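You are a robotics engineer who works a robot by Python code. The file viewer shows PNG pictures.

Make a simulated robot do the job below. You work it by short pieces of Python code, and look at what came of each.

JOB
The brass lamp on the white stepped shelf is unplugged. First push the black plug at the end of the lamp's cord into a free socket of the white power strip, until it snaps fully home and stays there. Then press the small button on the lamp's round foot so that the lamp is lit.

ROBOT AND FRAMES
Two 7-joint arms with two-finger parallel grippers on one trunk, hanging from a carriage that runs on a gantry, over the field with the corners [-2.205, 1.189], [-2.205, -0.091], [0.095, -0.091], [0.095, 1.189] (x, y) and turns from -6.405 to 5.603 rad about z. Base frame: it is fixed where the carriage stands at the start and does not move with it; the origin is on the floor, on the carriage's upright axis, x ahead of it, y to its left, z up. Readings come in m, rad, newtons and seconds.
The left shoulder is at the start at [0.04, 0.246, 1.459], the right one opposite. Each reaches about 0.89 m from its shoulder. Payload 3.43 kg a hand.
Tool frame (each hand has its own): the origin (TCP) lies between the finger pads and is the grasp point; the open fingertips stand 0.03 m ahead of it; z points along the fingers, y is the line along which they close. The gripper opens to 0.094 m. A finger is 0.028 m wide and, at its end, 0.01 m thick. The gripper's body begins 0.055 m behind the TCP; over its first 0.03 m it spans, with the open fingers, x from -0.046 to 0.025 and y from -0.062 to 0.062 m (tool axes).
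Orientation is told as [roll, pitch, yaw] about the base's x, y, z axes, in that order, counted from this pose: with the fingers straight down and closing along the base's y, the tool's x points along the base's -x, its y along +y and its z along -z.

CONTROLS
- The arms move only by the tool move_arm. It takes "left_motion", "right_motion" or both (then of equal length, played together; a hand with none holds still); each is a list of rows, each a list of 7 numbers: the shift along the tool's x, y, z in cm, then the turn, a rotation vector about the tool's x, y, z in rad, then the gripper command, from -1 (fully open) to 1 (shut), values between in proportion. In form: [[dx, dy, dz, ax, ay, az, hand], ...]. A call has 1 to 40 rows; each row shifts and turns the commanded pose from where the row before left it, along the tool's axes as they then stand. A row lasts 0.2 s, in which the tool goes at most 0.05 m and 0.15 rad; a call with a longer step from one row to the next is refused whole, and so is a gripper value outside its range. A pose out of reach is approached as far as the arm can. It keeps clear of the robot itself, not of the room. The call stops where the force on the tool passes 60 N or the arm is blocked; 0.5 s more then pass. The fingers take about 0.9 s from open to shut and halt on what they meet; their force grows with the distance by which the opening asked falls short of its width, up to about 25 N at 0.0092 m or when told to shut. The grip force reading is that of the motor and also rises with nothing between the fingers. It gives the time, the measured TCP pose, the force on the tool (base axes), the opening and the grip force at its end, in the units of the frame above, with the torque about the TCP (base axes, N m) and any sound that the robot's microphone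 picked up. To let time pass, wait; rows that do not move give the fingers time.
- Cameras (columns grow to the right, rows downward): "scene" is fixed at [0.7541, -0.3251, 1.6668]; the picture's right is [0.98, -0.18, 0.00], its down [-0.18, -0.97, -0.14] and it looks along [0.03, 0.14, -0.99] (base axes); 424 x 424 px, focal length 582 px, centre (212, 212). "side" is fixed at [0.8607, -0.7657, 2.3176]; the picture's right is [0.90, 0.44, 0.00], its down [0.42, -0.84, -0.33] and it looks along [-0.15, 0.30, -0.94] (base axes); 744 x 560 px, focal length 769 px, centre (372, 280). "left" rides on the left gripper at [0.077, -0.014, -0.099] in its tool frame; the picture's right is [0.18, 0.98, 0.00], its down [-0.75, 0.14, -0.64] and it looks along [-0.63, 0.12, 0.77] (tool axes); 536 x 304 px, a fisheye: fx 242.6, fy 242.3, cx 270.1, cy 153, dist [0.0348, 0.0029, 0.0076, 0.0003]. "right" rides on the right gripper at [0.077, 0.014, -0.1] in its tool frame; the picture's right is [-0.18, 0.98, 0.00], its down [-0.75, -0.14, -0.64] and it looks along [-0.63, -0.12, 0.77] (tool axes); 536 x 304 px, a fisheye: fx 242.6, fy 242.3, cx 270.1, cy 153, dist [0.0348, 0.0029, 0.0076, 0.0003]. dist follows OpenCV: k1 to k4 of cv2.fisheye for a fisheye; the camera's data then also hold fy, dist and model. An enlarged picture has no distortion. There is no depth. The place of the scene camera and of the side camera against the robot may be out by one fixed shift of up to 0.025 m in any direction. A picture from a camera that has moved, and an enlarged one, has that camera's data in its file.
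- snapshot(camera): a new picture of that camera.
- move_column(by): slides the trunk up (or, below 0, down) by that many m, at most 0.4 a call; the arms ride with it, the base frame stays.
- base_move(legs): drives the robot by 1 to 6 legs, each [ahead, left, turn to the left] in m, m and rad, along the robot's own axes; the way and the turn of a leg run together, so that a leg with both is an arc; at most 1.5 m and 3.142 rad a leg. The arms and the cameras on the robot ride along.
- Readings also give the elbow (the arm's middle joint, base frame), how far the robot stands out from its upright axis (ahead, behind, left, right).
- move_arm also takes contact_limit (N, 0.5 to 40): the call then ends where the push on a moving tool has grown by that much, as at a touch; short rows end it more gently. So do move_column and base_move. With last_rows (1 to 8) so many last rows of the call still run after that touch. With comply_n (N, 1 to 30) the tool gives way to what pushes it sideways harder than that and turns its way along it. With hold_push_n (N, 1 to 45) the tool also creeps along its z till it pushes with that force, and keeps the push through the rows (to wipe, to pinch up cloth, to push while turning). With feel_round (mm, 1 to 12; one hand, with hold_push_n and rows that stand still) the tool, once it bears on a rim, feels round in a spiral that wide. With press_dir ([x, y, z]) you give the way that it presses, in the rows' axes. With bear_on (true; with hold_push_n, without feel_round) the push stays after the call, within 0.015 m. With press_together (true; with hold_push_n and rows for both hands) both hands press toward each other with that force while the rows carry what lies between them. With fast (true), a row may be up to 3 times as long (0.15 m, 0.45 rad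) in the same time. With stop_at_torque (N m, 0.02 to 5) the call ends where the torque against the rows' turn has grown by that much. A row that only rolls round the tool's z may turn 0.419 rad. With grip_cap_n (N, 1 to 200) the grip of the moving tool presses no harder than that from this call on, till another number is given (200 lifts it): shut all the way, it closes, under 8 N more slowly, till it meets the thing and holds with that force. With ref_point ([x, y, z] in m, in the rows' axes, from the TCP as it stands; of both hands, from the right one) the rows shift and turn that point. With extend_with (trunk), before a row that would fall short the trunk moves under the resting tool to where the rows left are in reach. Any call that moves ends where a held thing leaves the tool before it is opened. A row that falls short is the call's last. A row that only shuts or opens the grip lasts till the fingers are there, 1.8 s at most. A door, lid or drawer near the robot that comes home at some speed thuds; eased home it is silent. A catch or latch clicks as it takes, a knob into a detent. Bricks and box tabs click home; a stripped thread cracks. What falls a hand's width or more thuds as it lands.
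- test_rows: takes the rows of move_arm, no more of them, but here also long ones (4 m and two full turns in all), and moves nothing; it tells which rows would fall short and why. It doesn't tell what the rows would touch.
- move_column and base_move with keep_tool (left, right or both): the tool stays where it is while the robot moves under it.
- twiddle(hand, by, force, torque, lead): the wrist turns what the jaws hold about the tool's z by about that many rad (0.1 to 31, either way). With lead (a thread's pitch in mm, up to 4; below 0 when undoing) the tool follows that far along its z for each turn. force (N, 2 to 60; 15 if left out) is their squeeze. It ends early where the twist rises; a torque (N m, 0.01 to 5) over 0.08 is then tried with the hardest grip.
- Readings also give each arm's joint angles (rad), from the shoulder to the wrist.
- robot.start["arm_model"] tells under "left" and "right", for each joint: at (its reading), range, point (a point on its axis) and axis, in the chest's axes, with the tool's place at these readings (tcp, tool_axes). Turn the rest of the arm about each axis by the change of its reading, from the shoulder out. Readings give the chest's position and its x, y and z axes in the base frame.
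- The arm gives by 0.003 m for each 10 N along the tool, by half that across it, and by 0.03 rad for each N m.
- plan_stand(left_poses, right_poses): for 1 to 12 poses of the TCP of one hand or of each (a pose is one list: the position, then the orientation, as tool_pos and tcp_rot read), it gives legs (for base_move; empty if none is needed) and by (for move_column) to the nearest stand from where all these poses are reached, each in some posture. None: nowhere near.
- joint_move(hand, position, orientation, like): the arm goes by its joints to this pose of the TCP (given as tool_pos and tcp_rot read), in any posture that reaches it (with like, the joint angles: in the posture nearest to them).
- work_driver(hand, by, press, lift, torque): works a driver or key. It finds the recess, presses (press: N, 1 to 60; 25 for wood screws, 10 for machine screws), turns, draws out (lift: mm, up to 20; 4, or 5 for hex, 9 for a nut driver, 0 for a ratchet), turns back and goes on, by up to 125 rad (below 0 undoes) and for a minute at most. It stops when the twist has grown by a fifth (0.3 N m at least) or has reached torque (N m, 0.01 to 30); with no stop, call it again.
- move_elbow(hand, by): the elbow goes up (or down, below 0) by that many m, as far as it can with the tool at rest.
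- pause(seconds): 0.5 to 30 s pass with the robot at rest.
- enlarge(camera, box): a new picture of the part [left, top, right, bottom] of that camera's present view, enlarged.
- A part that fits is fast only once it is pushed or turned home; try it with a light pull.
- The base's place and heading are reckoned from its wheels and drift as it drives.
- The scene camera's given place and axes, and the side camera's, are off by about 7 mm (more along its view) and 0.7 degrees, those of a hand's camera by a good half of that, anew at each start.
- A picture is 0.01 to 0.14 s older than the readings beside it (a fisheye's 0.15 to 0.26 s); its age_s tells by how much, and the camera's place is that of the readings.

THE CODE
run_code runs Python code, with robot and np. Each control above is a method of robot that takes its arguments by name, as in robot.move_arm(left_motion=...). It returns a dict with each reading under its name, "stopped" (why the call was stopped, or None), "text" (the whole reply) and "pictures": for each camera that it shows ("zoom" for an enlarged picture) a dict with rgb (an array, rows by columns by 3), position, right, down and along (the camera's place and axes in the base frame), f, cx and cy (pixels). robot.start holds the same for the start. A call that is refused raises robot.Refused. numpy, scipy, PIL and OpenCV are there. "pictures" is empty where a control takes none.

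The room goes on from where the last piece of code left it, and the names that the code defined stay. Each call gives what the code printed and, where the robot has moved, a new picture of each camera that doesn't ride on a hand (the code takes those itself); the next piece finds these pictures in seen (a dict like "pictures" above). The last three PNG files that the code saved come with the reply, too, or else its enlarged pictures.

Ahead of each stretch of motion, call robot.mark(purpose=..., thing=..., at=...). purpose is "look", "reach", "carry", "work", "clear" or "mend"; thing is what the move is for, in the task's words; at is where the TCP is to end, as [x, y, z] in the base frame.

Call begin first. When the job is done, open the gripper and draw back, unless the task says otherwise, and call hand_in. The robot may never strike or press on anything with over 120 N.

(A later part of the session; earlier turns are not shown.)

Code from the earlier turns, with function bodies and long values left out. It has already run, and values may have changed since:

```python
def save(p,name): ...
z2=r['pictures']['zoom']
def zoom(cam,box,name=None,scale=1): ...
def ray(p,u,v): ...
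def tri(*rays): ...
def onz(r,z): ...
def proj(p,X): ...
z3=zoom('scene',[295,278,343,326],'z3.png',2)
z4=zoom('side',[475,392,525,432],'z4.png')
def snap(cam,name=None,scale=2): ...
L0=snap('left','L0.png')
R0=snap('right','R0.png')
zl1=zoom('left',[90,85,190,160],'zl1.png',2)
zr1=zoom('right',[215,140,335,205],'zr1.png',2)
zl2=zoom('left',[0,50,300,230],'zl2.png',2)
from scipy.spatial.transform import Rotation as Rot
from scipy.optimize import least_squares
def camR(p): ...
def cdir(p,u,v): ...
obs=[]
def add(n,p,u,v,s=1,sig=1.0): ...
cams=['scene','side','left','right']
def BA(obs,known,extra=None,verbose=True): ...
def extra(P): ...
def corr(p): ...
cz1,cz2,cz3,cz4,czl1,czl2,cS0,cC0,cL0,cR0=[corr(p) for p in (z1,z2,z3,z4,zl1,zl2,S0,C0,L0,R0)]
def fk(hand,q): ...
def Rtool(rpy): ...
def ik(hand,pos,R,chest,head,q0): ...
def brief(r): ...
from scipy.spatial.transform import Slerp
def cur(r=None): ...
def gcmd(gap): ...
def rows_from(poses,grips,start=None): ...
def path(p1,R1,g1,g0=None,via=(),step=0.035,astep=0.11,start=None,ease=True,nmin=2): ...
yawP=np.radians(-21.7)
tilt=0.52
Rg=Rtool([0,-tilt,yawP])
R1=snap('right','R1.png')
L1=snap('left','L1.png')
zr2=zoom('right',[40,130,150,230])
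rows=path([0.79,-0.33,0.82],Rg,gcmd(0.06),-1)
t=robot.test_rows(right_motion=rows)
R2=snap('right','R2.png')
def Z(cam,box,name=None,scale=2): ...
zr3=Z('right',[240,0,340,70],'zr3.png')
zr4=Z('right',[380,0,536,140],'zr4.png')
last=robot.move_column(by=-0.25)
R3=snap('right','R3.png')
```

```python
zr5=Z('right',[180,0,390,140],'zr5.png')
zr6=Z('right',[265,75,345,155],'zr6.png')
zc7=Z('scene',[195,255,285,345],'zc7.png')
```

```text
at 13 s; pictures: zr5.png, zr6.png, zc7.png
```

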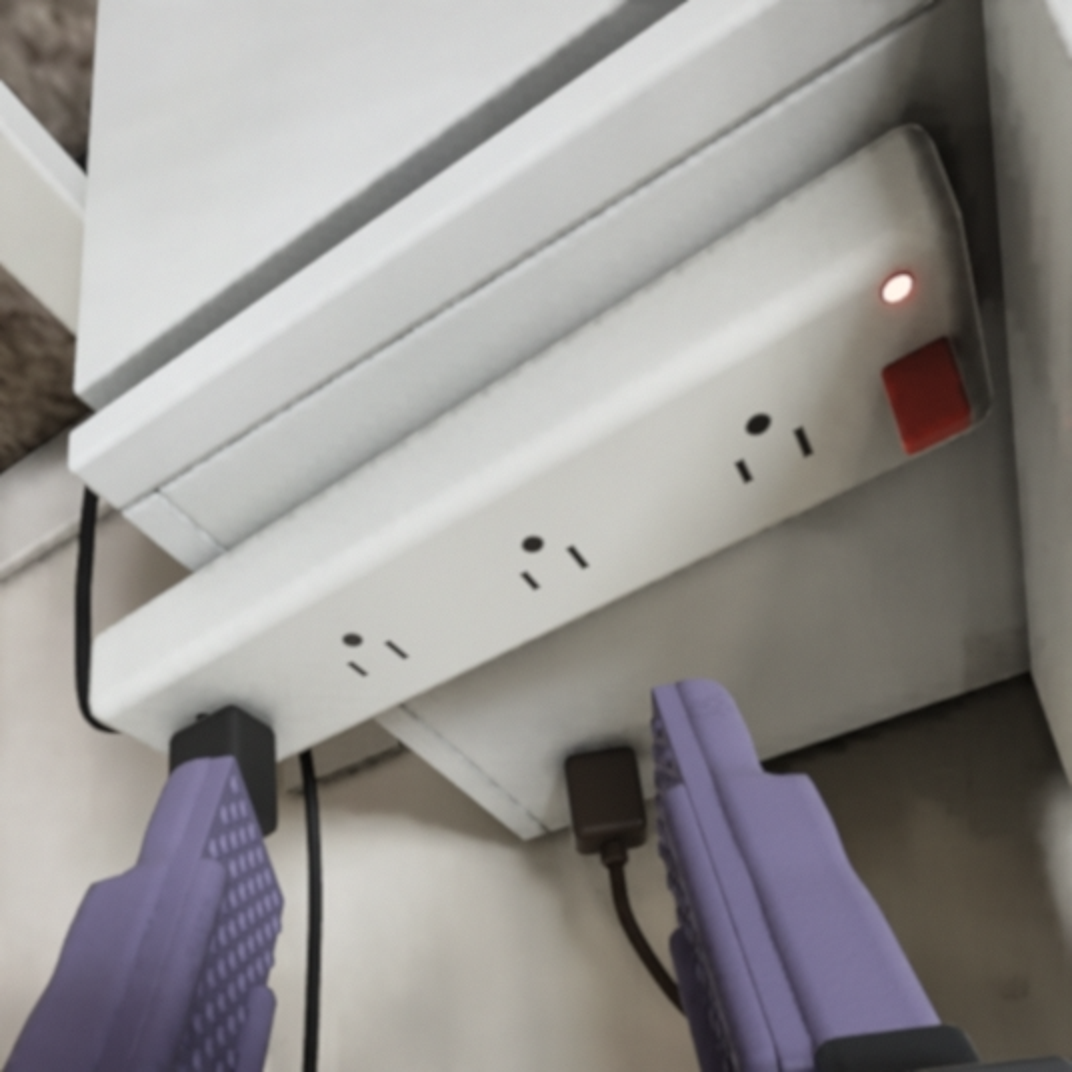

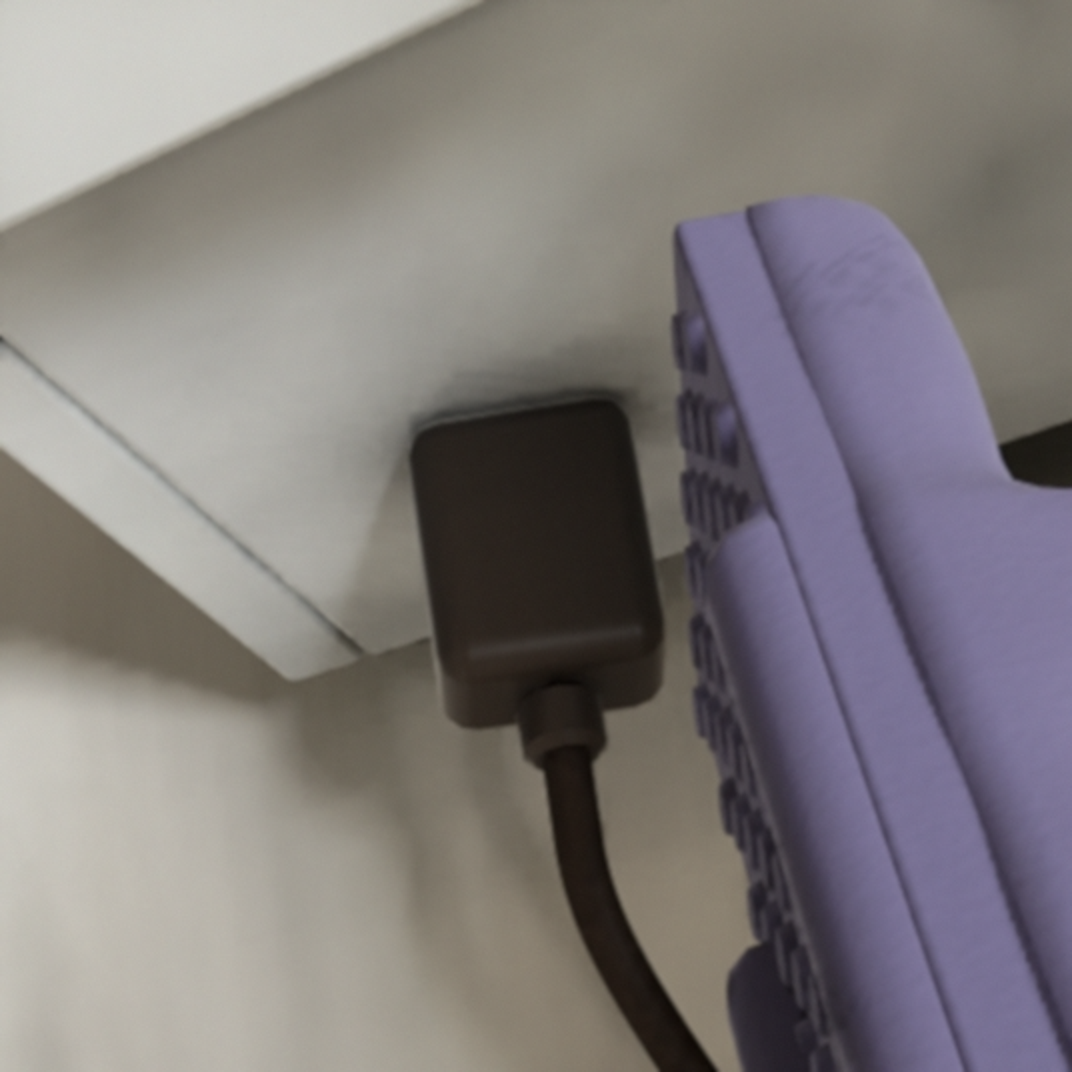

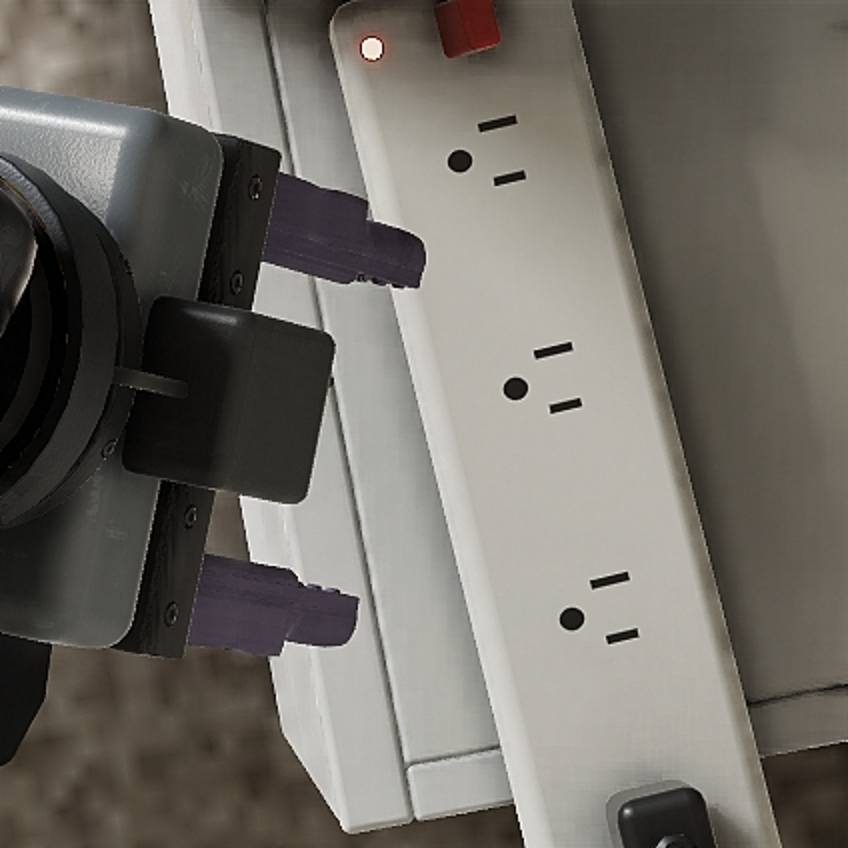

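```python
for p in (L0,zl1,zl2,R0,zr1): p['pre']=True
obs=[o for o in obs if o[0] not in('rtip','plugtop','strap','shadefront')]
add('g1',zr5,758,424,2);add('g2',zr5,532.5,544,2);add('g3',zr5,352,639.5,2);add('led',zr5,897.5,288,2)
add('g1',zc7,460,161,2);add('g2',zc7,515.5,389,2);add('g3',zc7,572,619,2);add('led',zc7,371.5,48,2)
add('g1',zr4,38,500,2);add('led',zr4,76.5,424,2)
add('n2',zr5,577.5,557,2);add('h2',zr5,530,580.5,2);add('n2',zc7,553,350,2);add('h2',zc7,565.5,406,2)
add('seam',zr5,158,489,2,1.5);add('seam',zc7,407,765,2,1.5)
add('stepwall',zr6,291,681,2,2);add('stepwall',zr3,350,520,2,2)
add('seamwall',zr6,364,654,2,1.5);add('seamwall',zr3,395,496,2,1.5);add('seamwall',z3,789,696,2,2);add('seamwall',z2,501,497,1,2)
add('midseamfront',zr4,336,630,2,1.5);add('midwall',zr4,286,1022,2,1.5);add('button',zr4,992,645,2,3);add('rodfoot',zr4,585,897,2,2)
add('relief',zr6,565,752,2,2);add('relief',zr3,488,405,2,2);add('relief',z3,453,432,2,3);add('relief',z4,346,273,1,3)
add('tipP',zr5,655,690,2,1.5);add('tipM',zr5,235,757,2,1.5)
add('tipP2',zc7,421,288,2,2);add('tipM2',zc7,358,598,2,2)
p_,R_=cur()
known={'tipP':(p_+R_@[0.005,0.0305,0.03],0.001),'tipM':(p_+R_@[0.005,-0.0305,0.03],0.001),'tipP2':(p_+R_@[-0.005,0.0305,0.03],0.0015),'tipM2':(p_+R_@[-0.005,-0.0305,0.03],0.0015)}
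def BA(obs,known,extra=None,verbose=True):
    names=sorted({o[0] for o in obs})
    X0=[]
    for n in names:
        rs=[(o[1]['position'],o[4]@o[2]) for o in obs if o[0]==n]
        X0.append(known[n][0] if n in known else tri(*rs)[0])
    N=30
    x0=np.concatenate([np.zeros(N),np.ravel(X0)])
    def res(x):
        C={c:x[6*i:6*i+6] for i,c in enumerate(cams)}; sh=x[24:27]; dr=x[27:30]
        Rd=Rot.from_euler('z',dr[2]).as_matrix()
        Rc={c:Rot.from_rotvec(C[c][3:]).as_matrix() for c in cams}
        P={n:x[N+3*i:N+3+3*i] for i,n in enumerate(names)}
        r=[]
        for n,p,d,s,R in obs:
            c=p['cam']; o=p['position']+R@C[c][:3]+(sh if c in('scene','side') else 0);RR=R@Rc[c]
            if p.get('pre'): o=Rd@o+[dr[0],dr[1],0];RR=Rd@RR
            q=RR.T@(P[n]-o); dist=np.linalg.norm(q);q/=dist
            r+=list((q-d)/np.hypot(s,0.0003/dist))
        for c in cams:
            k=1 if c in('scene','side') else .55
            r+=list(C[c][:3]/(np.array([.005,.005,.008])*k))+list(C[c][3:]/(np.radians(.5)*k))
        r+=list(sh/.012)+list(dr/[.003,.003,.008])
        for n,(X,s) in known.items():
            if n in P: r+=list((P[n]-X)/s)
        if extra: r+=extra(P)
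        return np.array(r)
    s=least_squares(res,x0,loss='soft_l1',f_scale=2.0,x_scale=0.01)
    x=s.x
    sd=np.sqrt(np.diag(np.linalg.pinv(s.jac.T@s.jac)))
    P={n:x[N+3*i:N+3+3*i] for i,n in enumerate(names)}
    C={c:x[6*i:6*i+6] for i,c in enumerate(cams)};C['sh']=x[24:27];C['dr']=x[27:30]
    if verbose:
        for i,n in enumerate(names): print(n,P[n],'+-',sd[N+3*i:N+3+3*i],[round(float(np.linalg.norm(s.fun[3*j:3*j+3])),1) for j,o in enumerate(obs) if o[0]==n])
        print(C)
    return P,C
P,C=BA(obs,known,extra)
for n in known: print(n,R_.T@(P[n]-p_))
```

```text
button [ 0.8575 -0.1011  0.7739] +- [0.0022 0.002  0.0038] [0.1, 0.2, 0.3]
deskwall [ 0.9655 -0.4945  0.7519] +- [0.0023 0.002  0.0053] [0.3, 0.2, 0.8]
dot [ 0.4514 -0.3516  0.1613] +- [0.0024 0.0019 0.0058] [0.7, 0.7, 0.9, 0.2]
footfront [ 0.4083 -0.5482  0.0912] +- [0.0039 0.0042 0.0139] [0.3, 0.4, 0.4]
g1 [ 0.842  -0.2792  0.4735] +- [0.0017 0.0011 0.0017] [0.3, 0.1, 0.1, 0.5, 0.6, 0.2, 0.4]
g2 [ 0.8442 -0.3295  0.4735] +- [0.0017 0.0011 0.0017] [0.4, 0.1, 0.1, 0.3, 0.2, 0.2]
g3 [ 0.8466 -0.3797  0.4734] +- [0.0017 0.0011 0.0017] [0.1, 0.2, 0.3, 0.7, 0.6, 0.3]
h2 [ 0.8542 -0.3352  0.4736] +- [0.0017 0.0011 0.0018] [0.0, 0.0]
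led [ 0.8276 -0.2517  0.4746] +- [0.0017 0.0011 0.0019] [0.3, 0.6, 0.7, 0.8, 0.1, 0.4]
midinfront [ 0.7963 -0.024   0.7464] +- [0.0025 0.0027 0.004 ] [0.6, 0.6]
midinwall [ 1.0235 -0.0248  0.747 ] +- [0.0029 0.0027 0.0039] [0.5, 0.5]
midseamfront [ 0.7929 -0.22    0.7465] +- [0.0021 0.0015 0.0027] [0.8, 0.3, 0.6]
midwall [ 1.0219 -0.2314  0.7467] +- [0.0029 0.0018 0.0028] [0.1, 0.6, 0.4]
n2 [ 0.8538 -0.323   0.4737] +- [0.0018 0.0011 0.0018] [0.1, 0.1]
relief [ 0.9814 -0.3681  0.4858] +- [0.0019 0.0012 0.0016] [1.1, 1.2, 0.3, 1.1]
rodbend [ 0.8972 -0.1377  1.1525] +- [0.0047 0.007  0.0153] [0.0, 0.1]
rodend [ 0.8527 -0.1251  1.1571] +- [0.0034 0.0053 0.0103] [0.1, 0.1]
rodfoot [ 0.9228 -0.1431  0.7724] +- [0.0024 0.0018 0.0032] [0.3, 0.4, 0.2]
seam [ 0.8073 -0.4053  0.4428] +- [0.0017 0.0012 0.0019] [1.0, 0.3, 0.0, 0.6, 0.3, 0.2]
seamwall [ 1.0219 -0.4063  0.4424] +- [0.0021 0.0013 0.0017] [0.7, 1.6, 0.4, 1.3]
shadeback [ 0.8218 -0.1317  1.1556] +- [0.0032 0.0056 0.0113] [0.1, 0.1]
stepwall [ 1.022  -0.4174  0.4425] +- [0.0023 0.0014 0.0018] [0.3, 2.0, 0.3, 0.6, 1.2]
tipM [ 0.7856 -0.3632  0.5448] +- [0.0015 0.0014 0.0009] [1.7]
tipM2 [ 0.7989 -0.3647  0.5504] +- [0.0015 0.0011 0.0015] [0.7]
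tipP [ 0.8112 -0.302   0.5447] +- [0.001  0.0011 0.0009] [1.0]
tipP2 [ 0.823  -0.3067  0.5503] +- [0.0017 0.0011 0.0015] [1.0]
{'scene': array([ 0.004 , -0.0032, -0.0004,  0.0143,  0.0064,  0.002 ]), 'side': array([-0.0066,  0.0015, -0.0011, -0.0023, -0.0025,  0.0019]), 'left': array([-0.0005, -0.0005, -0.0075,  0.0055, -0.0044,  0.0011]), 'right': array([-0.0011,  0.0134, -0.0155,  0.0091,  0.0042,  0.0004]), 'sh': array([-0.0003, -0.0102,  0.0027]), 'dr': array([0.0007, 0.    , 0.0029])}
tipP [0.006  0.0327 0.03  ]
tipM [ 0.0071 -0.0336  0.0294]
tipP2 [-0.0078  0.0327  0.0314]
tipM2 [-0.0069 -0.0301  0.031 ]
at 13 s; pictures: none, as the robot has not moved
```

```python
obs_t=[o for o in obs if o[0].startswith('tip')]
obs=[o for o in obs if not o[0].startswith('tip')]
P,C=BA(obs,{},extra)
def toolray(p,u,v,c=True,tcp=None):
    p_,R_=tcp or p['tcp'];o,d=ray(corr(p) if c else p,u,v);return R_.T@(o-p_),R_.T@d
def ony(r,y): return r[0]+r[1]*(y-r[0][1])/r[1][1]
for c in (False,True):
    for n,p,u,v,y in [('P',zr5,655,690,.03),('M',zr5,235,757,-.03)]:
        r=toolray(p,u/2,v/2,c);print(c,n,r[0],ony(r,y),onz(r,0.03),onz(r,0.02),onz(r,0.01))
for u,v in [(421,288),(358,598)]:
    r=toolray(zc7,u/2,v/2)
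    print([r[0]+r[1]*(x-r[0][0])/r[1][0] for x in (0,-0.005,-0.01)])
zr7=Z('right',[150,70,400,210],'zr7.png')
zs8=Z('side',[395,310,475,380],'zs8.png')
zs9=Z('side',[350,70,430,150],'zs9.png')
```

```text
button [ 0.8663 -0.099   0.7579] +- [0.0041 0.0033 0.0046] [0.0, 0.1, 0.1]
deskwall [ 0.9743 -0.4976  0.7398] +- [0.004  0.0036 0.0057] [0.3, 0.2, 0.8]
dot [ 0.4547 -0.3527  0.1421] +- [0.0041 0.0033 0.0065] [0.6, 0.7, 0.3, 0.4]
footfront [ 0.411 -0.551  0.073] +- [0.0052 0.005  0.0142] [0.4, 0.3, 0.7]
g1 [ 0.8498 -0.28    0.4571] +- [0.0038 0.003  0.003 ] [0.3, 0.1, 0.2, 0.6, 0.6, 0.2, 0.5]
g2 [ 0.852  -0.331   0.4571] +- [0.0038 0.003  0.003 ] [0.4, 0.2, 0.1, 0.4, 0.3, 0.1]
g3 [ 0.8543 -0.3817  0.4571] +- [0.0038 0.0031 0.003 ] [0.0, 0.4, 0.2, 0.8, 1.0, 0.3]
h2 [ 0.862  -0.3367  0.4572] +- [0.0038 0.003  0.0031] [0.1, 0.1]
led [ 0.8354 -0.2521  0.4577] +- [0.0039 0.003  0.0032] [0.3, 0.6, 0.8, 1.3, 0.2, 0.4]
midinfront [ 0.8045 -0.0207  0.7296] +- [0.0043 0.0037 0.0047] [0.6, 0.6]
midinwall [ 1.0345 -0.0221  0.7304] +- [0.0048 0.0037 0.0047] [0.6, 0.6]
midseamfront [ 0.8004 -0.2193  0.7297] +- [0.0039 0.0031 0.0037] [0.7, 0.5, 0.7]
midwall [ 1.0328 -0.2316  0.7309] +- [0.0047 0.0033 0.0037] [0.1, 0.6, 0.5]
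n2 [ 0.8617 -0.3243  0.4573] +- [0.0039 0.003  0.0031] [0.1, 0.1]
relief [ 0.9903 -0.3703  0.4709] +- [0.004  0.0032 0.0028] [1.2, 0.7, 0.4, 1.3]
rodbend [ 0.9069 -0.136   1.1417] +- [0.0058 0.0076 0.0156] [0.0, 0.0]
rodend [ 0.8619 -0.1228  1.1455] +- [0.0047 0.0059 0.0105] [0.0, 0.0]
rodfoot [ 0.9324 -0.1418  0.7568] +- [0.0042 0.0032 0.004 ] [0.2, 0.3, 0.1]
seam [ 0.8143 -0.4074  0.4266] +- [0.0037 0.0031 0.0031] [1.1, 0.3, 0.0, 0.8, 0.7, 0.2]
seamwall [ 1.031  -0.4088  0.4277] +- [0.0041 0.0032 0.0029] [0.6, 1.1, 0.3, 1.0]
shadeback [ 0.8306 -0.1292  1.1435] +- [0.0046 0.0062 0.0116] [0.1, 0.2]
stepwall [ 1.0313 -0.4201  0.4275] +- [0.0043 0.0033 0.0029] [0.3, 1.8, 0.3, 0.1, 0.9]
{'scene': array([ 0.0039, -0.0039,  0.002 ,  0.0134,  0.0061,  0.0039]), 'side': array([-0.0056,  0.0027, -0.0041, -0.0029, -0.0035,  0.0044]), 'left': array([ 0.0004, -0.002 , -0.0026,  0.0066, -0.0013,  0.003 ]), 'right': array([-0.0002,  0.0003, -0.007 ,  0.0017,  0.0034,  0.0025]), 'sh': array([ 0.0073, -0.0118,  0.0019]), 'dr': array([ 0.0009, -0.0002,  0.0034])}
False P [ 0.0787  0.0147 -0.0983] [0.0184 0.03   0.0231] [0.015  0.0309 0.03  ] [0.02   0.0296 0.02  ] [0.0249 0.0283 0.01  ]
False M [ 0.0787  0.0147 -0.0983] [ 0.0128 -0.03    0.0362] [ 0.0158 -0.0279  0.03  ] [ 0.0207 -0.0246  0.02  ] [ 0.0256 -0.0213  0.01  ]
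True P [ 0.0829  0.0153 -0.1038] [0.0272 0.03   0.0086] [0.0166 0.0328 0.03  ] [0.0215 0.0315 0.02  ] [0.0265 0.0302 0.01  ]
True M [ 0.0829  0.0153 -0.1038] [ 0.0153 -0.03    0.0347] [ 0.0176 -0.0285  0.03  ] [ 0.0224 -0.0252  0.02  ] [ 0.0273 -0.0219  0.01  ]
[array([0.    , 0.0358, 0.0632]), array([-0.005 ,  0.0353,  0.0534]), array([-0.01  ,  0.0348,  0.0436])]
[array([ 0.    , -0.0289,  0.0605]), array([-0.005 , -0.0288,  0.0508]), array([-0.01  , -0.0287,  0.041 ])]
at 13 s; pictures: zr7.png, zs8.png, zs9.png
```

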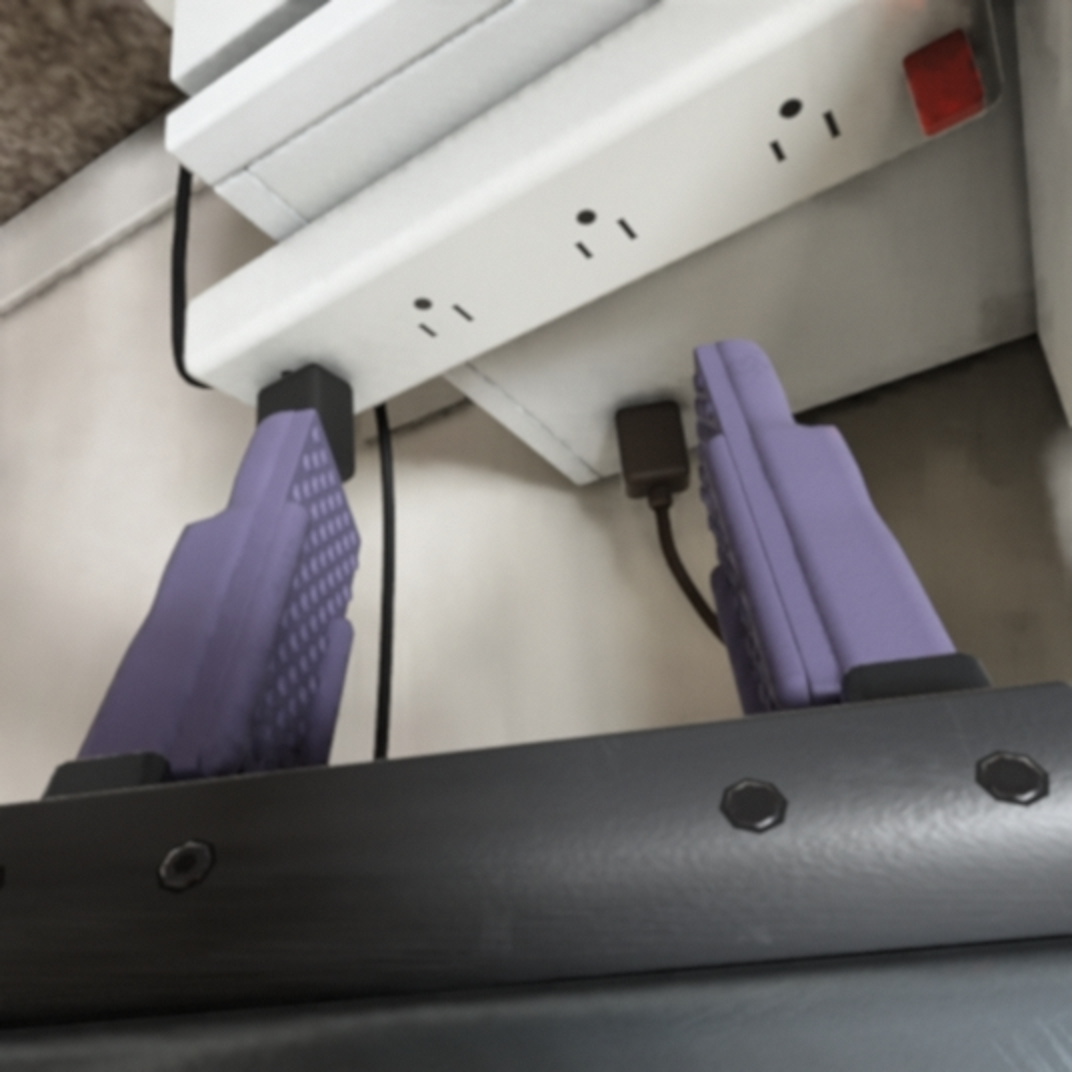

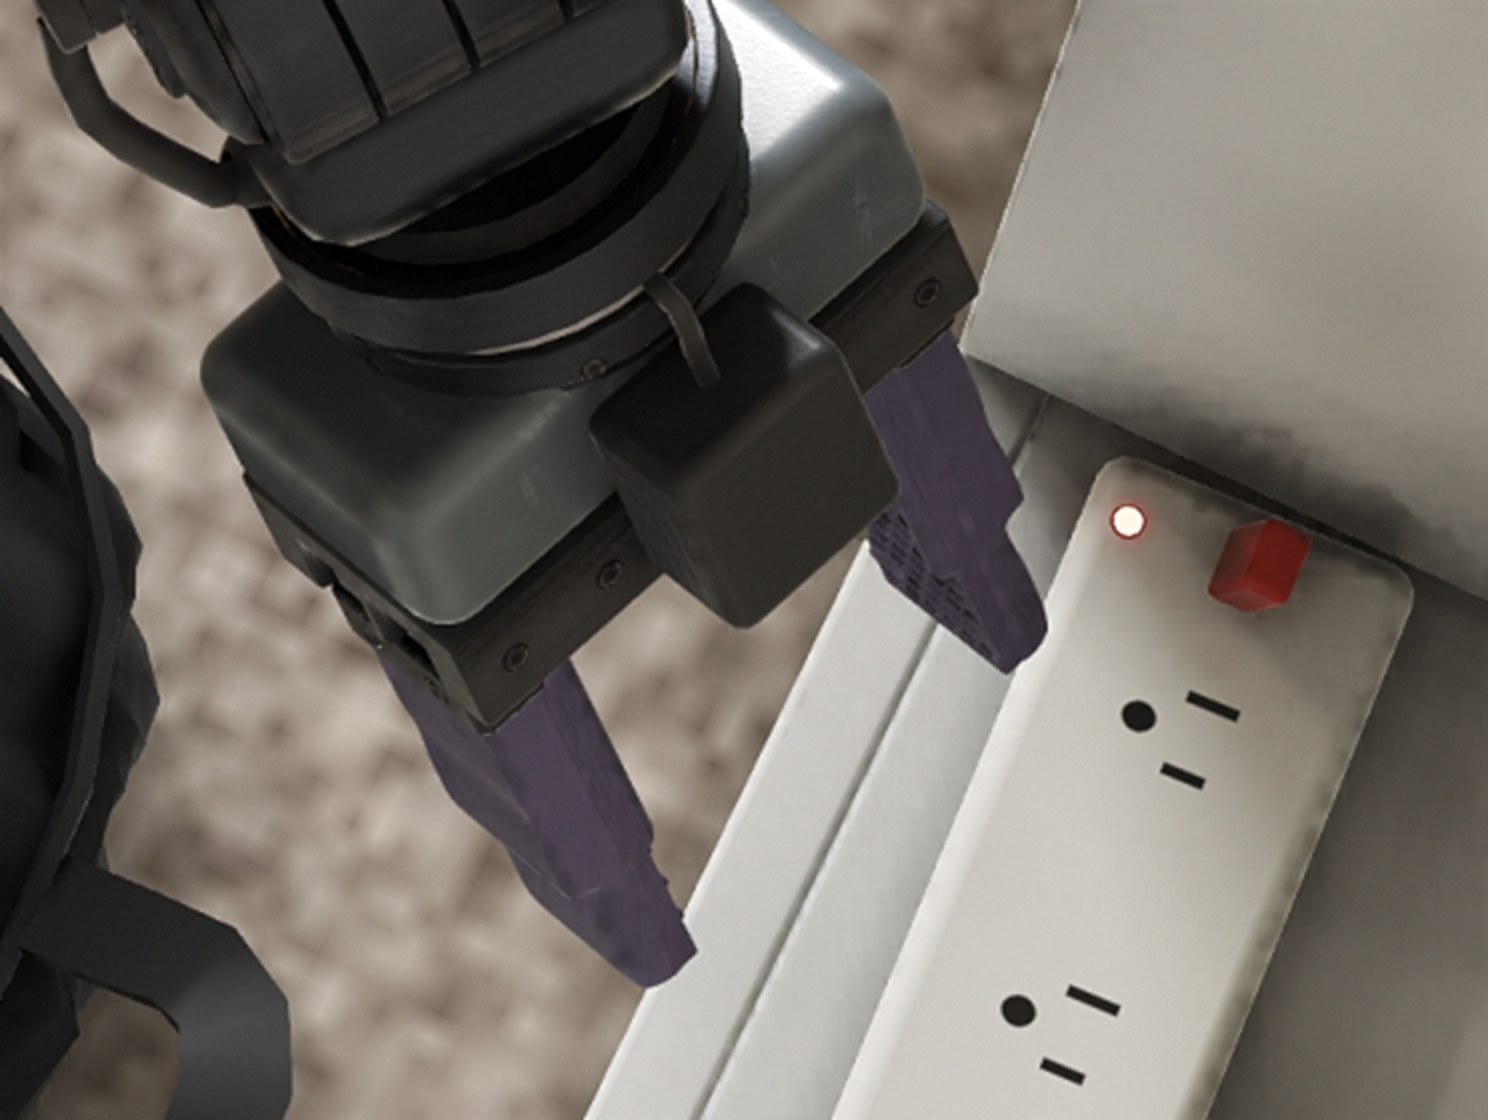

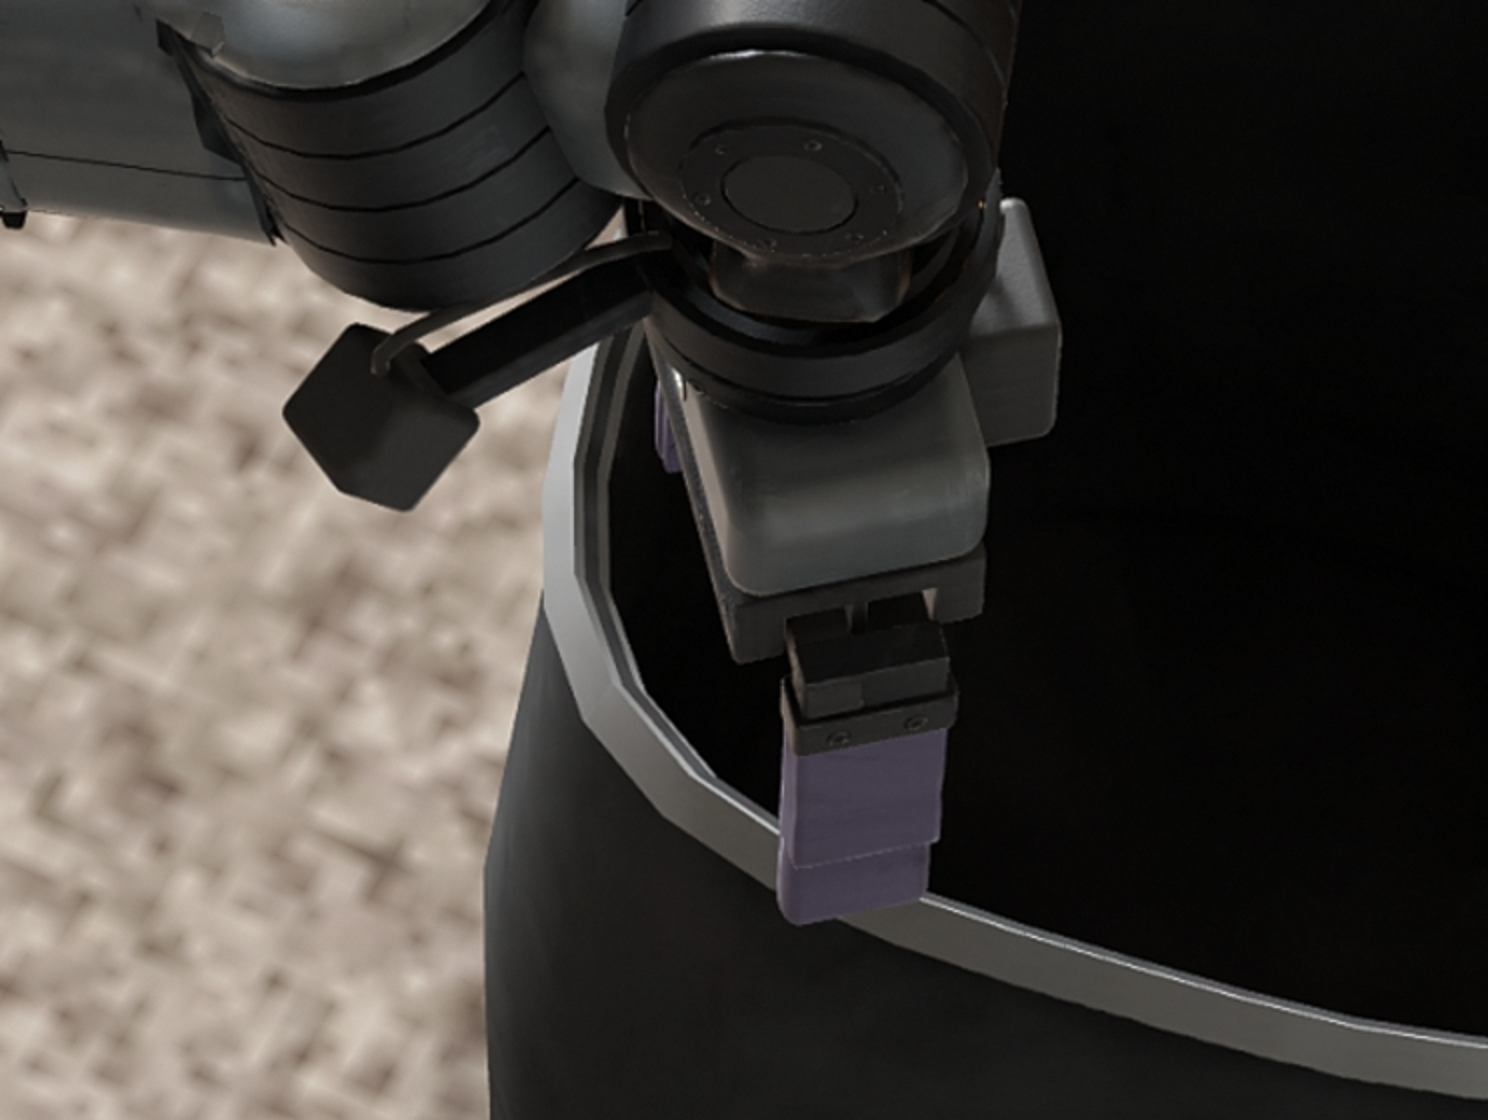

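```python
obs+=obs_t
add('tipP2',zs8,1008,673,2,3);add('tipM2',zs8,696,951,2,3)
add('g1',zs8,1138.5,716,2,1.5);add('g2',zs8,1018,1011,2,1.5);add('n2',zs8,1093,1000,2,1.5);add('h2',zs8,1062.5,1071,2,1.5)
p_,R_=cur()
known={'tipP':(p_+R_@[0.0135,0.030,0.0295],0.0007),'tipM':(p_+R_@[0.0135,-0.030,0.0295],0.0007),'tipP2':(p_+R_@[-0.0135,0.030,0.0295],0.001),'tipM2':(p_+R_@[-0.0135,-0.030,0.0295],0.001)}
P,C=BA(obs,known,extra)
for n in known: print(n,R_.T@(P[n]-p_))
zsh=P['seamwall'][2]
a=np.array([np.cos(yawP),np.sin(yawP),0]);b=np.array([-a[1],a[0],0])
def onplane(r,pt,n): o,d=r; return o+d*((pt-o)@n)/(d@n)
for uv in [(412,435),(622,398),(447,672),(660,635)]:
    print(onplane(ray(corr(zr6),uv[0]/2,uv[1]/2),P['relief']-0.009*a,a))
```

```text
button [ 0.8627 -0.1018  0.763 ] +- [0.0016 0.0018 0.0036] [0.1, 0.1, 0.2]
deskwall [ 0.9708 -0.4981  0.7433] +- [0.0019 0.0018 0.0052] [0.3, 0.2, 0.7]
dot [ 0.4539 -0.3541  0.1479] +- [0.002  0.0018 0.0056] [0.6, 0.7, 0.4, 0.3]
footfront [ 0.4105 -0.5517  0.0783] +- [0.0037 0.0041 0.0139] [0.3, 0.3, 0.6]
g1 [ 0.8469 -0.2815  0.4622] +- [0.001  0.0007 0.0011] [0.3, 0.1, 0.1, 0.5, 0.6, 0.1, 0.6, 0.2]
g2 [ 0.8492 -0.3322  0.4622] +- [0.001  0.0007 0.0011] [0.4, 0.1, 0.1, 0.4, 0.2, 0.2, 0.1]
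g3 [ 0.8514 -0.3826  0.4621] +- [0.001  0.0008 0.0011] [0.1, 0.2, 0.2, 0.8, 0.7, 0.3]
h2 [ 0.8591 -0.3378  0.4623] +- [0.001  0.0008 0.0012] [0.1, 0.1, 0.1]
led [ 0.8325 -0.2538  0.463 ] +- [0.001  0.0008 0.0013] [0.3, 0.5, 0.8, 1.0, 0.1, 0.5]
midinfront [ 0.8012 -0.024   0.7351] +- [0.0021 0.0026 0.0038] [0.6, 0.6]
midinwall [ 1.03   -0.025   0.7358] +- [0.0025 0.0026 0.0037] [0.5, 0.6]
midseamfront [ 0.7974 -0.2215  0.7352] +- [0.0016 0.0014 0.0024] [0.7, 0.4, 0.7]
midwall [ 1.0284 -0.2334  0.7358] +- [0.0025 0.0017 0.0025] [0.1, 0.6, 0.4]
n2 [ 0.8588 -0.3256  0.4624] +- [0.001  0.0008 0.0013] [0.1, 0.1, 0.0]
relief [ 0.987  -0.3711  0.4753] +- [0.0013 0.0009 0.0012] [1.2, 1.1, 0.4, 1.3]
rodbend [ 0.9025 -0.139   1.1452] +- [0.0045 0.007  0.0153] [0.0, 0.0]
rodend [ 0.8578 -0.1262  1.1495] +- [0.0031 0.0052 0.0101] [0.0, 0.1]
rodfoot [ 0.9285 -0.1442  0.7616] +- [0.0019 0.0016 0.0029] [0.2, 0.3, 0.2]
seam [ 0.8118 -0.4083  0.4316] +- [0.0011 0.0009 0.0014] [1.1, 0.3, 0.0, 0.7, 0.4, 0.2]
seamwall [ 1.0277 -0.4095  0.432 ] +- [0.0015 0.0011 0.0013] [0.7, 1.5, 0.3, 1.1]
shadeback [ 0.8267 -0.1327  1.1478] +- [0.0029 0.0055 0.0111] [0.1, 0.2]
stepwall [ 1.0279 -0.4207  0.432 ] +- [0.0017 0.0012 0.0014] [0.3, 1.9, 0.0, 0.3, 1.1]
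tipM [ 0.7809 -0.3585  0.5413] +- [0.0008 0.0007 0.0006] [1.3]
tipM2 [ 0.8037 -0.367   0.5548] +- [0.0008 0.0008 0.001 ] [0.2, 0.4]
tipP [ 0.8041 -0.3014  0.5414] +- [0.0007 0.0006 0.0006] [0.8]
tipP2 [ 0.8272 -0.3097  0.5549] +- [0.0009 0.0008 0.001 ] [0.8, 0.6]
{'scene': array([ 0.0042, -0.0034,  0.0014,  0.0142,  0.0067,  0.0026]), 'side': array([-0.0065,  0.0022, -0.0026, -0.0028, -0.0023,  0.003 ]), 'left': array([-0.0004, -0.0019, -0.0037,  0.0069, -0.0031,  0.0024]), 'right': array([-0.002 ,  0.0045, -0.0086,  0.0045,  0.0038,  0.0012]), 'sh': array([ 0.0035, -0.0132,  0.0008]), 'dr': array([ 0.0014, -0.0004,  0.003 ])}
tipP [0.0136 0.0307 0.0294]
tipM [ 0.0141 -0.0309  0.0294]
tipP2 [-0.0144  0.0315  0.0298]
tipM2 [-0.0137 -0.0305  0.0297]
[ 0.9744 -0.3783  0.4361]
[ 0.9835 -0.3555  0.4358]
[ 0.9744 -0.3785  0.4674]
[ 0.9833 -0.3561  0.467 ]
at 13 s; pictures: none, as the robot has not moved
```

```python
plug=np.array([0.9875,-0.3705,0.432])
Gp=plug+0.006*a+[0,0,0.0125]-0.03*Rg[:,2]
pre=Gp-0.05*Rg[:,2]
print(Gp,pre)
rows=path(pre,Rg,gcmd(0.05),gcmd(0.06),via=[pre-0.05*Rg[:,2]],step=0.025)
rows2=path(Gp,Rg,gcmd(0.05),start=(pre,Rg))
print(robot.test_rows(right_motion=rows+rows2)['text'])
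robot.mark(purpose='reach',thing='black plug',at=[float(x) for x in pre])
last=robot.move_arm(right_motion=rows);brief(last)
def armpts(r=None):
    r=r or last
    return fk('right',r['right_joint angles'])[2]@np.array(r['chest axes'])+r['chest position']
print(armpts())
R4=snap('right','R4.png');R4['cam']='right';R4['tcp']=cur()
zr10=Z('right',[200,20,330,150],'zr10.png')
```

```text
[ 0.9792 -0.3672  0.4705] [ 0.9561 -0.358   0.5139]
every row is in reach
stopped None
t 15.7
right_tool_pos [0.9578, -0.3605, 0.513]
right_tcp_rot [0.003, -0.528, -0.384]
right_contact_force [-1.4, -0.4, 1.5]
right_wrist_torque [0.01, -0.03, 0.0]
right_finger_gap 0.0494
right_grasp_force 0.1
right_joint angles [0.616, 0.408, 0.7, 0.963, 0.562, -1.094, -0.323]
right_elbow [0.5231, -0.2467, 0.6755]
left_tool_pos [0.4043, 0.2506, 0.4742]
robot x, y, heading [0.0874, -0.0843, 0.687]
chest position [0.09, -0.0899, 0.9093]
[[ 0.2308 -0.1984  0.9095]
 [ 0.2772 -0.2548  0.9097]
 [ 0.3444 -0.2519  0.8336]
 [ 0.5248 -0.2498  0.6764]
 [ 0.8082 -0.2773  0.6758]
 [ 0.8696 -0.3257  0.6778]
 [ 0.8953 -0.3358  0.6303]]
at 16 s; pictures: scene, side, R4.png, zr10.png
```

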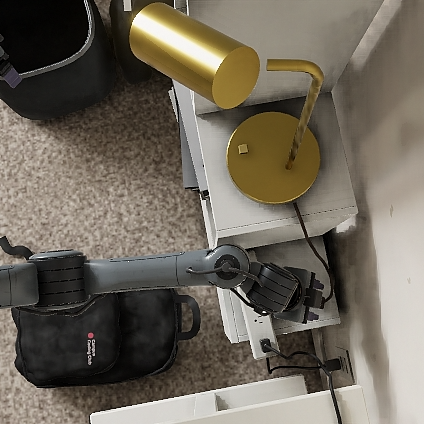

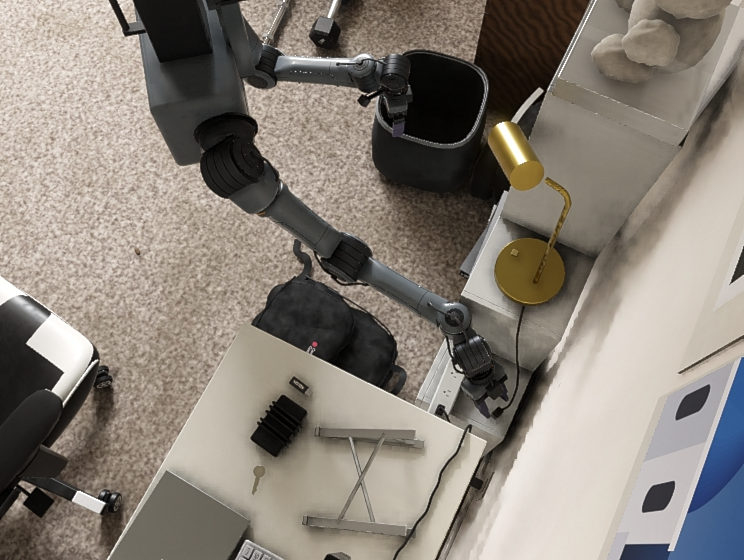

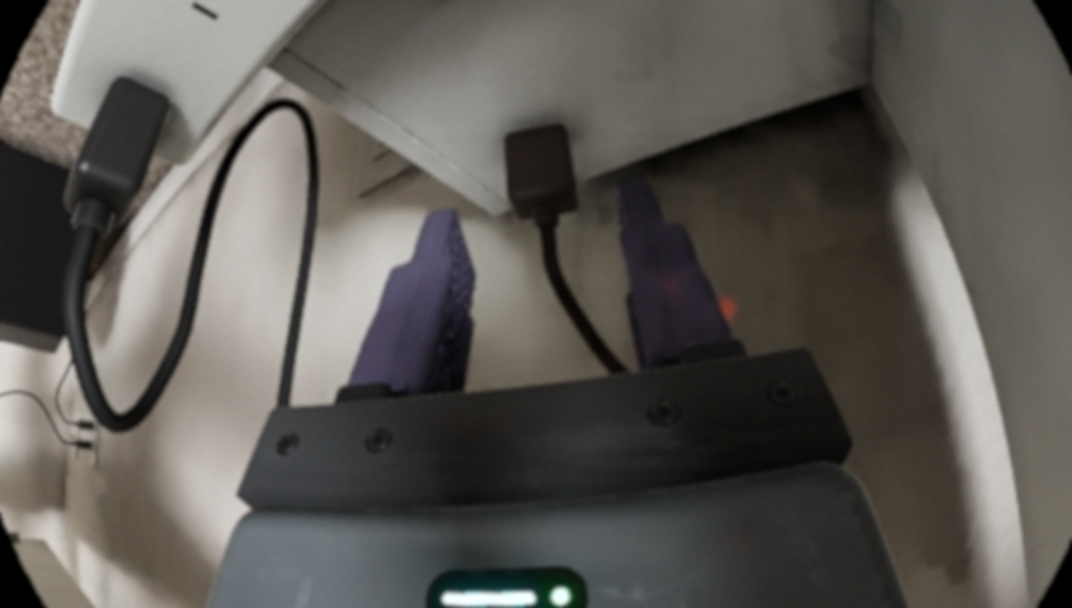

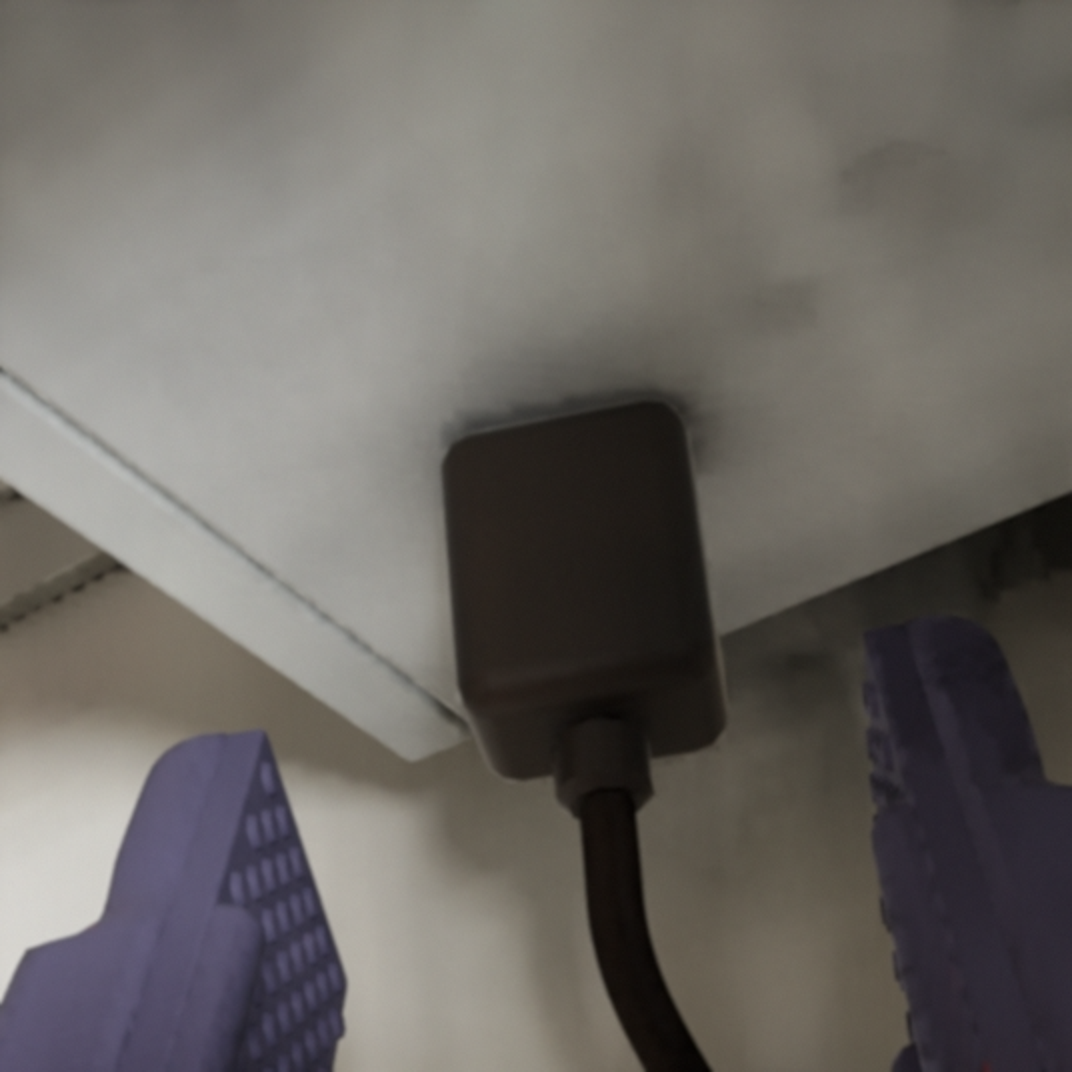

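```python
zc11=Z('scene',[190,220,270,300],'zc11.png')
zs12=Z('side',[425,285,505,355],'zs12.png')
L2=snap('left','L2.png')
add('relief',zr10,604,797,2,3);add('stepwall',zr10,411,762,2,2)
add('tipP3',zr10,866,634,2,2);add('tipM3',zr10,264,731,2,2)
p_,R_=cur();h=last['right_finger_gap']/2+0.0005
known['tipP3']=(p_+R_@[0.0138,h,0.0295],0.0007);known['tipM3']=(p_+R_@[0.0138,-h,0.0295],0.0007)
P,C=BA(obs,known,extra,False);print(P['relief'],P['stepwall'],P['g2'],P['n2'],P['h2'],C['right'])
print(R_.T@(P['tipP3']-p_),R_.T@(P['tipM3']-p_))
for uv in [(470,437),(645,401),(444,470),(688,430),(458,680),(714,640)]:
    X=onplane(ray(corr(zr10),uv[0]/2,uv[1]/2),P['relief']-0.009*a,a);print(X,(X-P['relief'])@b)
print(proj(corr(zc11),armpts()[4])*2,proj(corr(zc11),[0.7974,-0.2334,0.68])*2,proj(corr(zc11),[0.7974,-0.2334,0.735])*2)
```

```text
[ 0.9873 -0.372   0.4752] [ 1.0277 -0.422   0.4324] [ 0.8497 -0.3321  0.461 ] [ 0.8594 -0.3255  0.4611] [ 0.8596 -0.3378  0.461 ] [-0.0007  0.0025 -0.0078  0.0012 -0.0008  0.0026]
[0.013  0.0253 0.029 ] [ 0.0135 -0.0263  0.0291]
[ 0.9754 -0.3775  0.437 ] -0.009510796008370369
[ 0.9823 -0.3603  0.4368] 0.009061801927173886
[ 0.9743 -0.3804  0.4405] -0.01256648072158265
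[ 0.9837 -0.3566  0.4415] 0.012986407865139663
[ 0.9741 -0.3808  0.4661] -0.013017660554756897
[ 0.9835 -0.3571  0.4669] 0.012477367023812266
[404.6678 496.3377] [286.9093 238.2217] [292.153  199.3662]
at 16 s; pictures: zc11.png, zs12.png, L2.png
```

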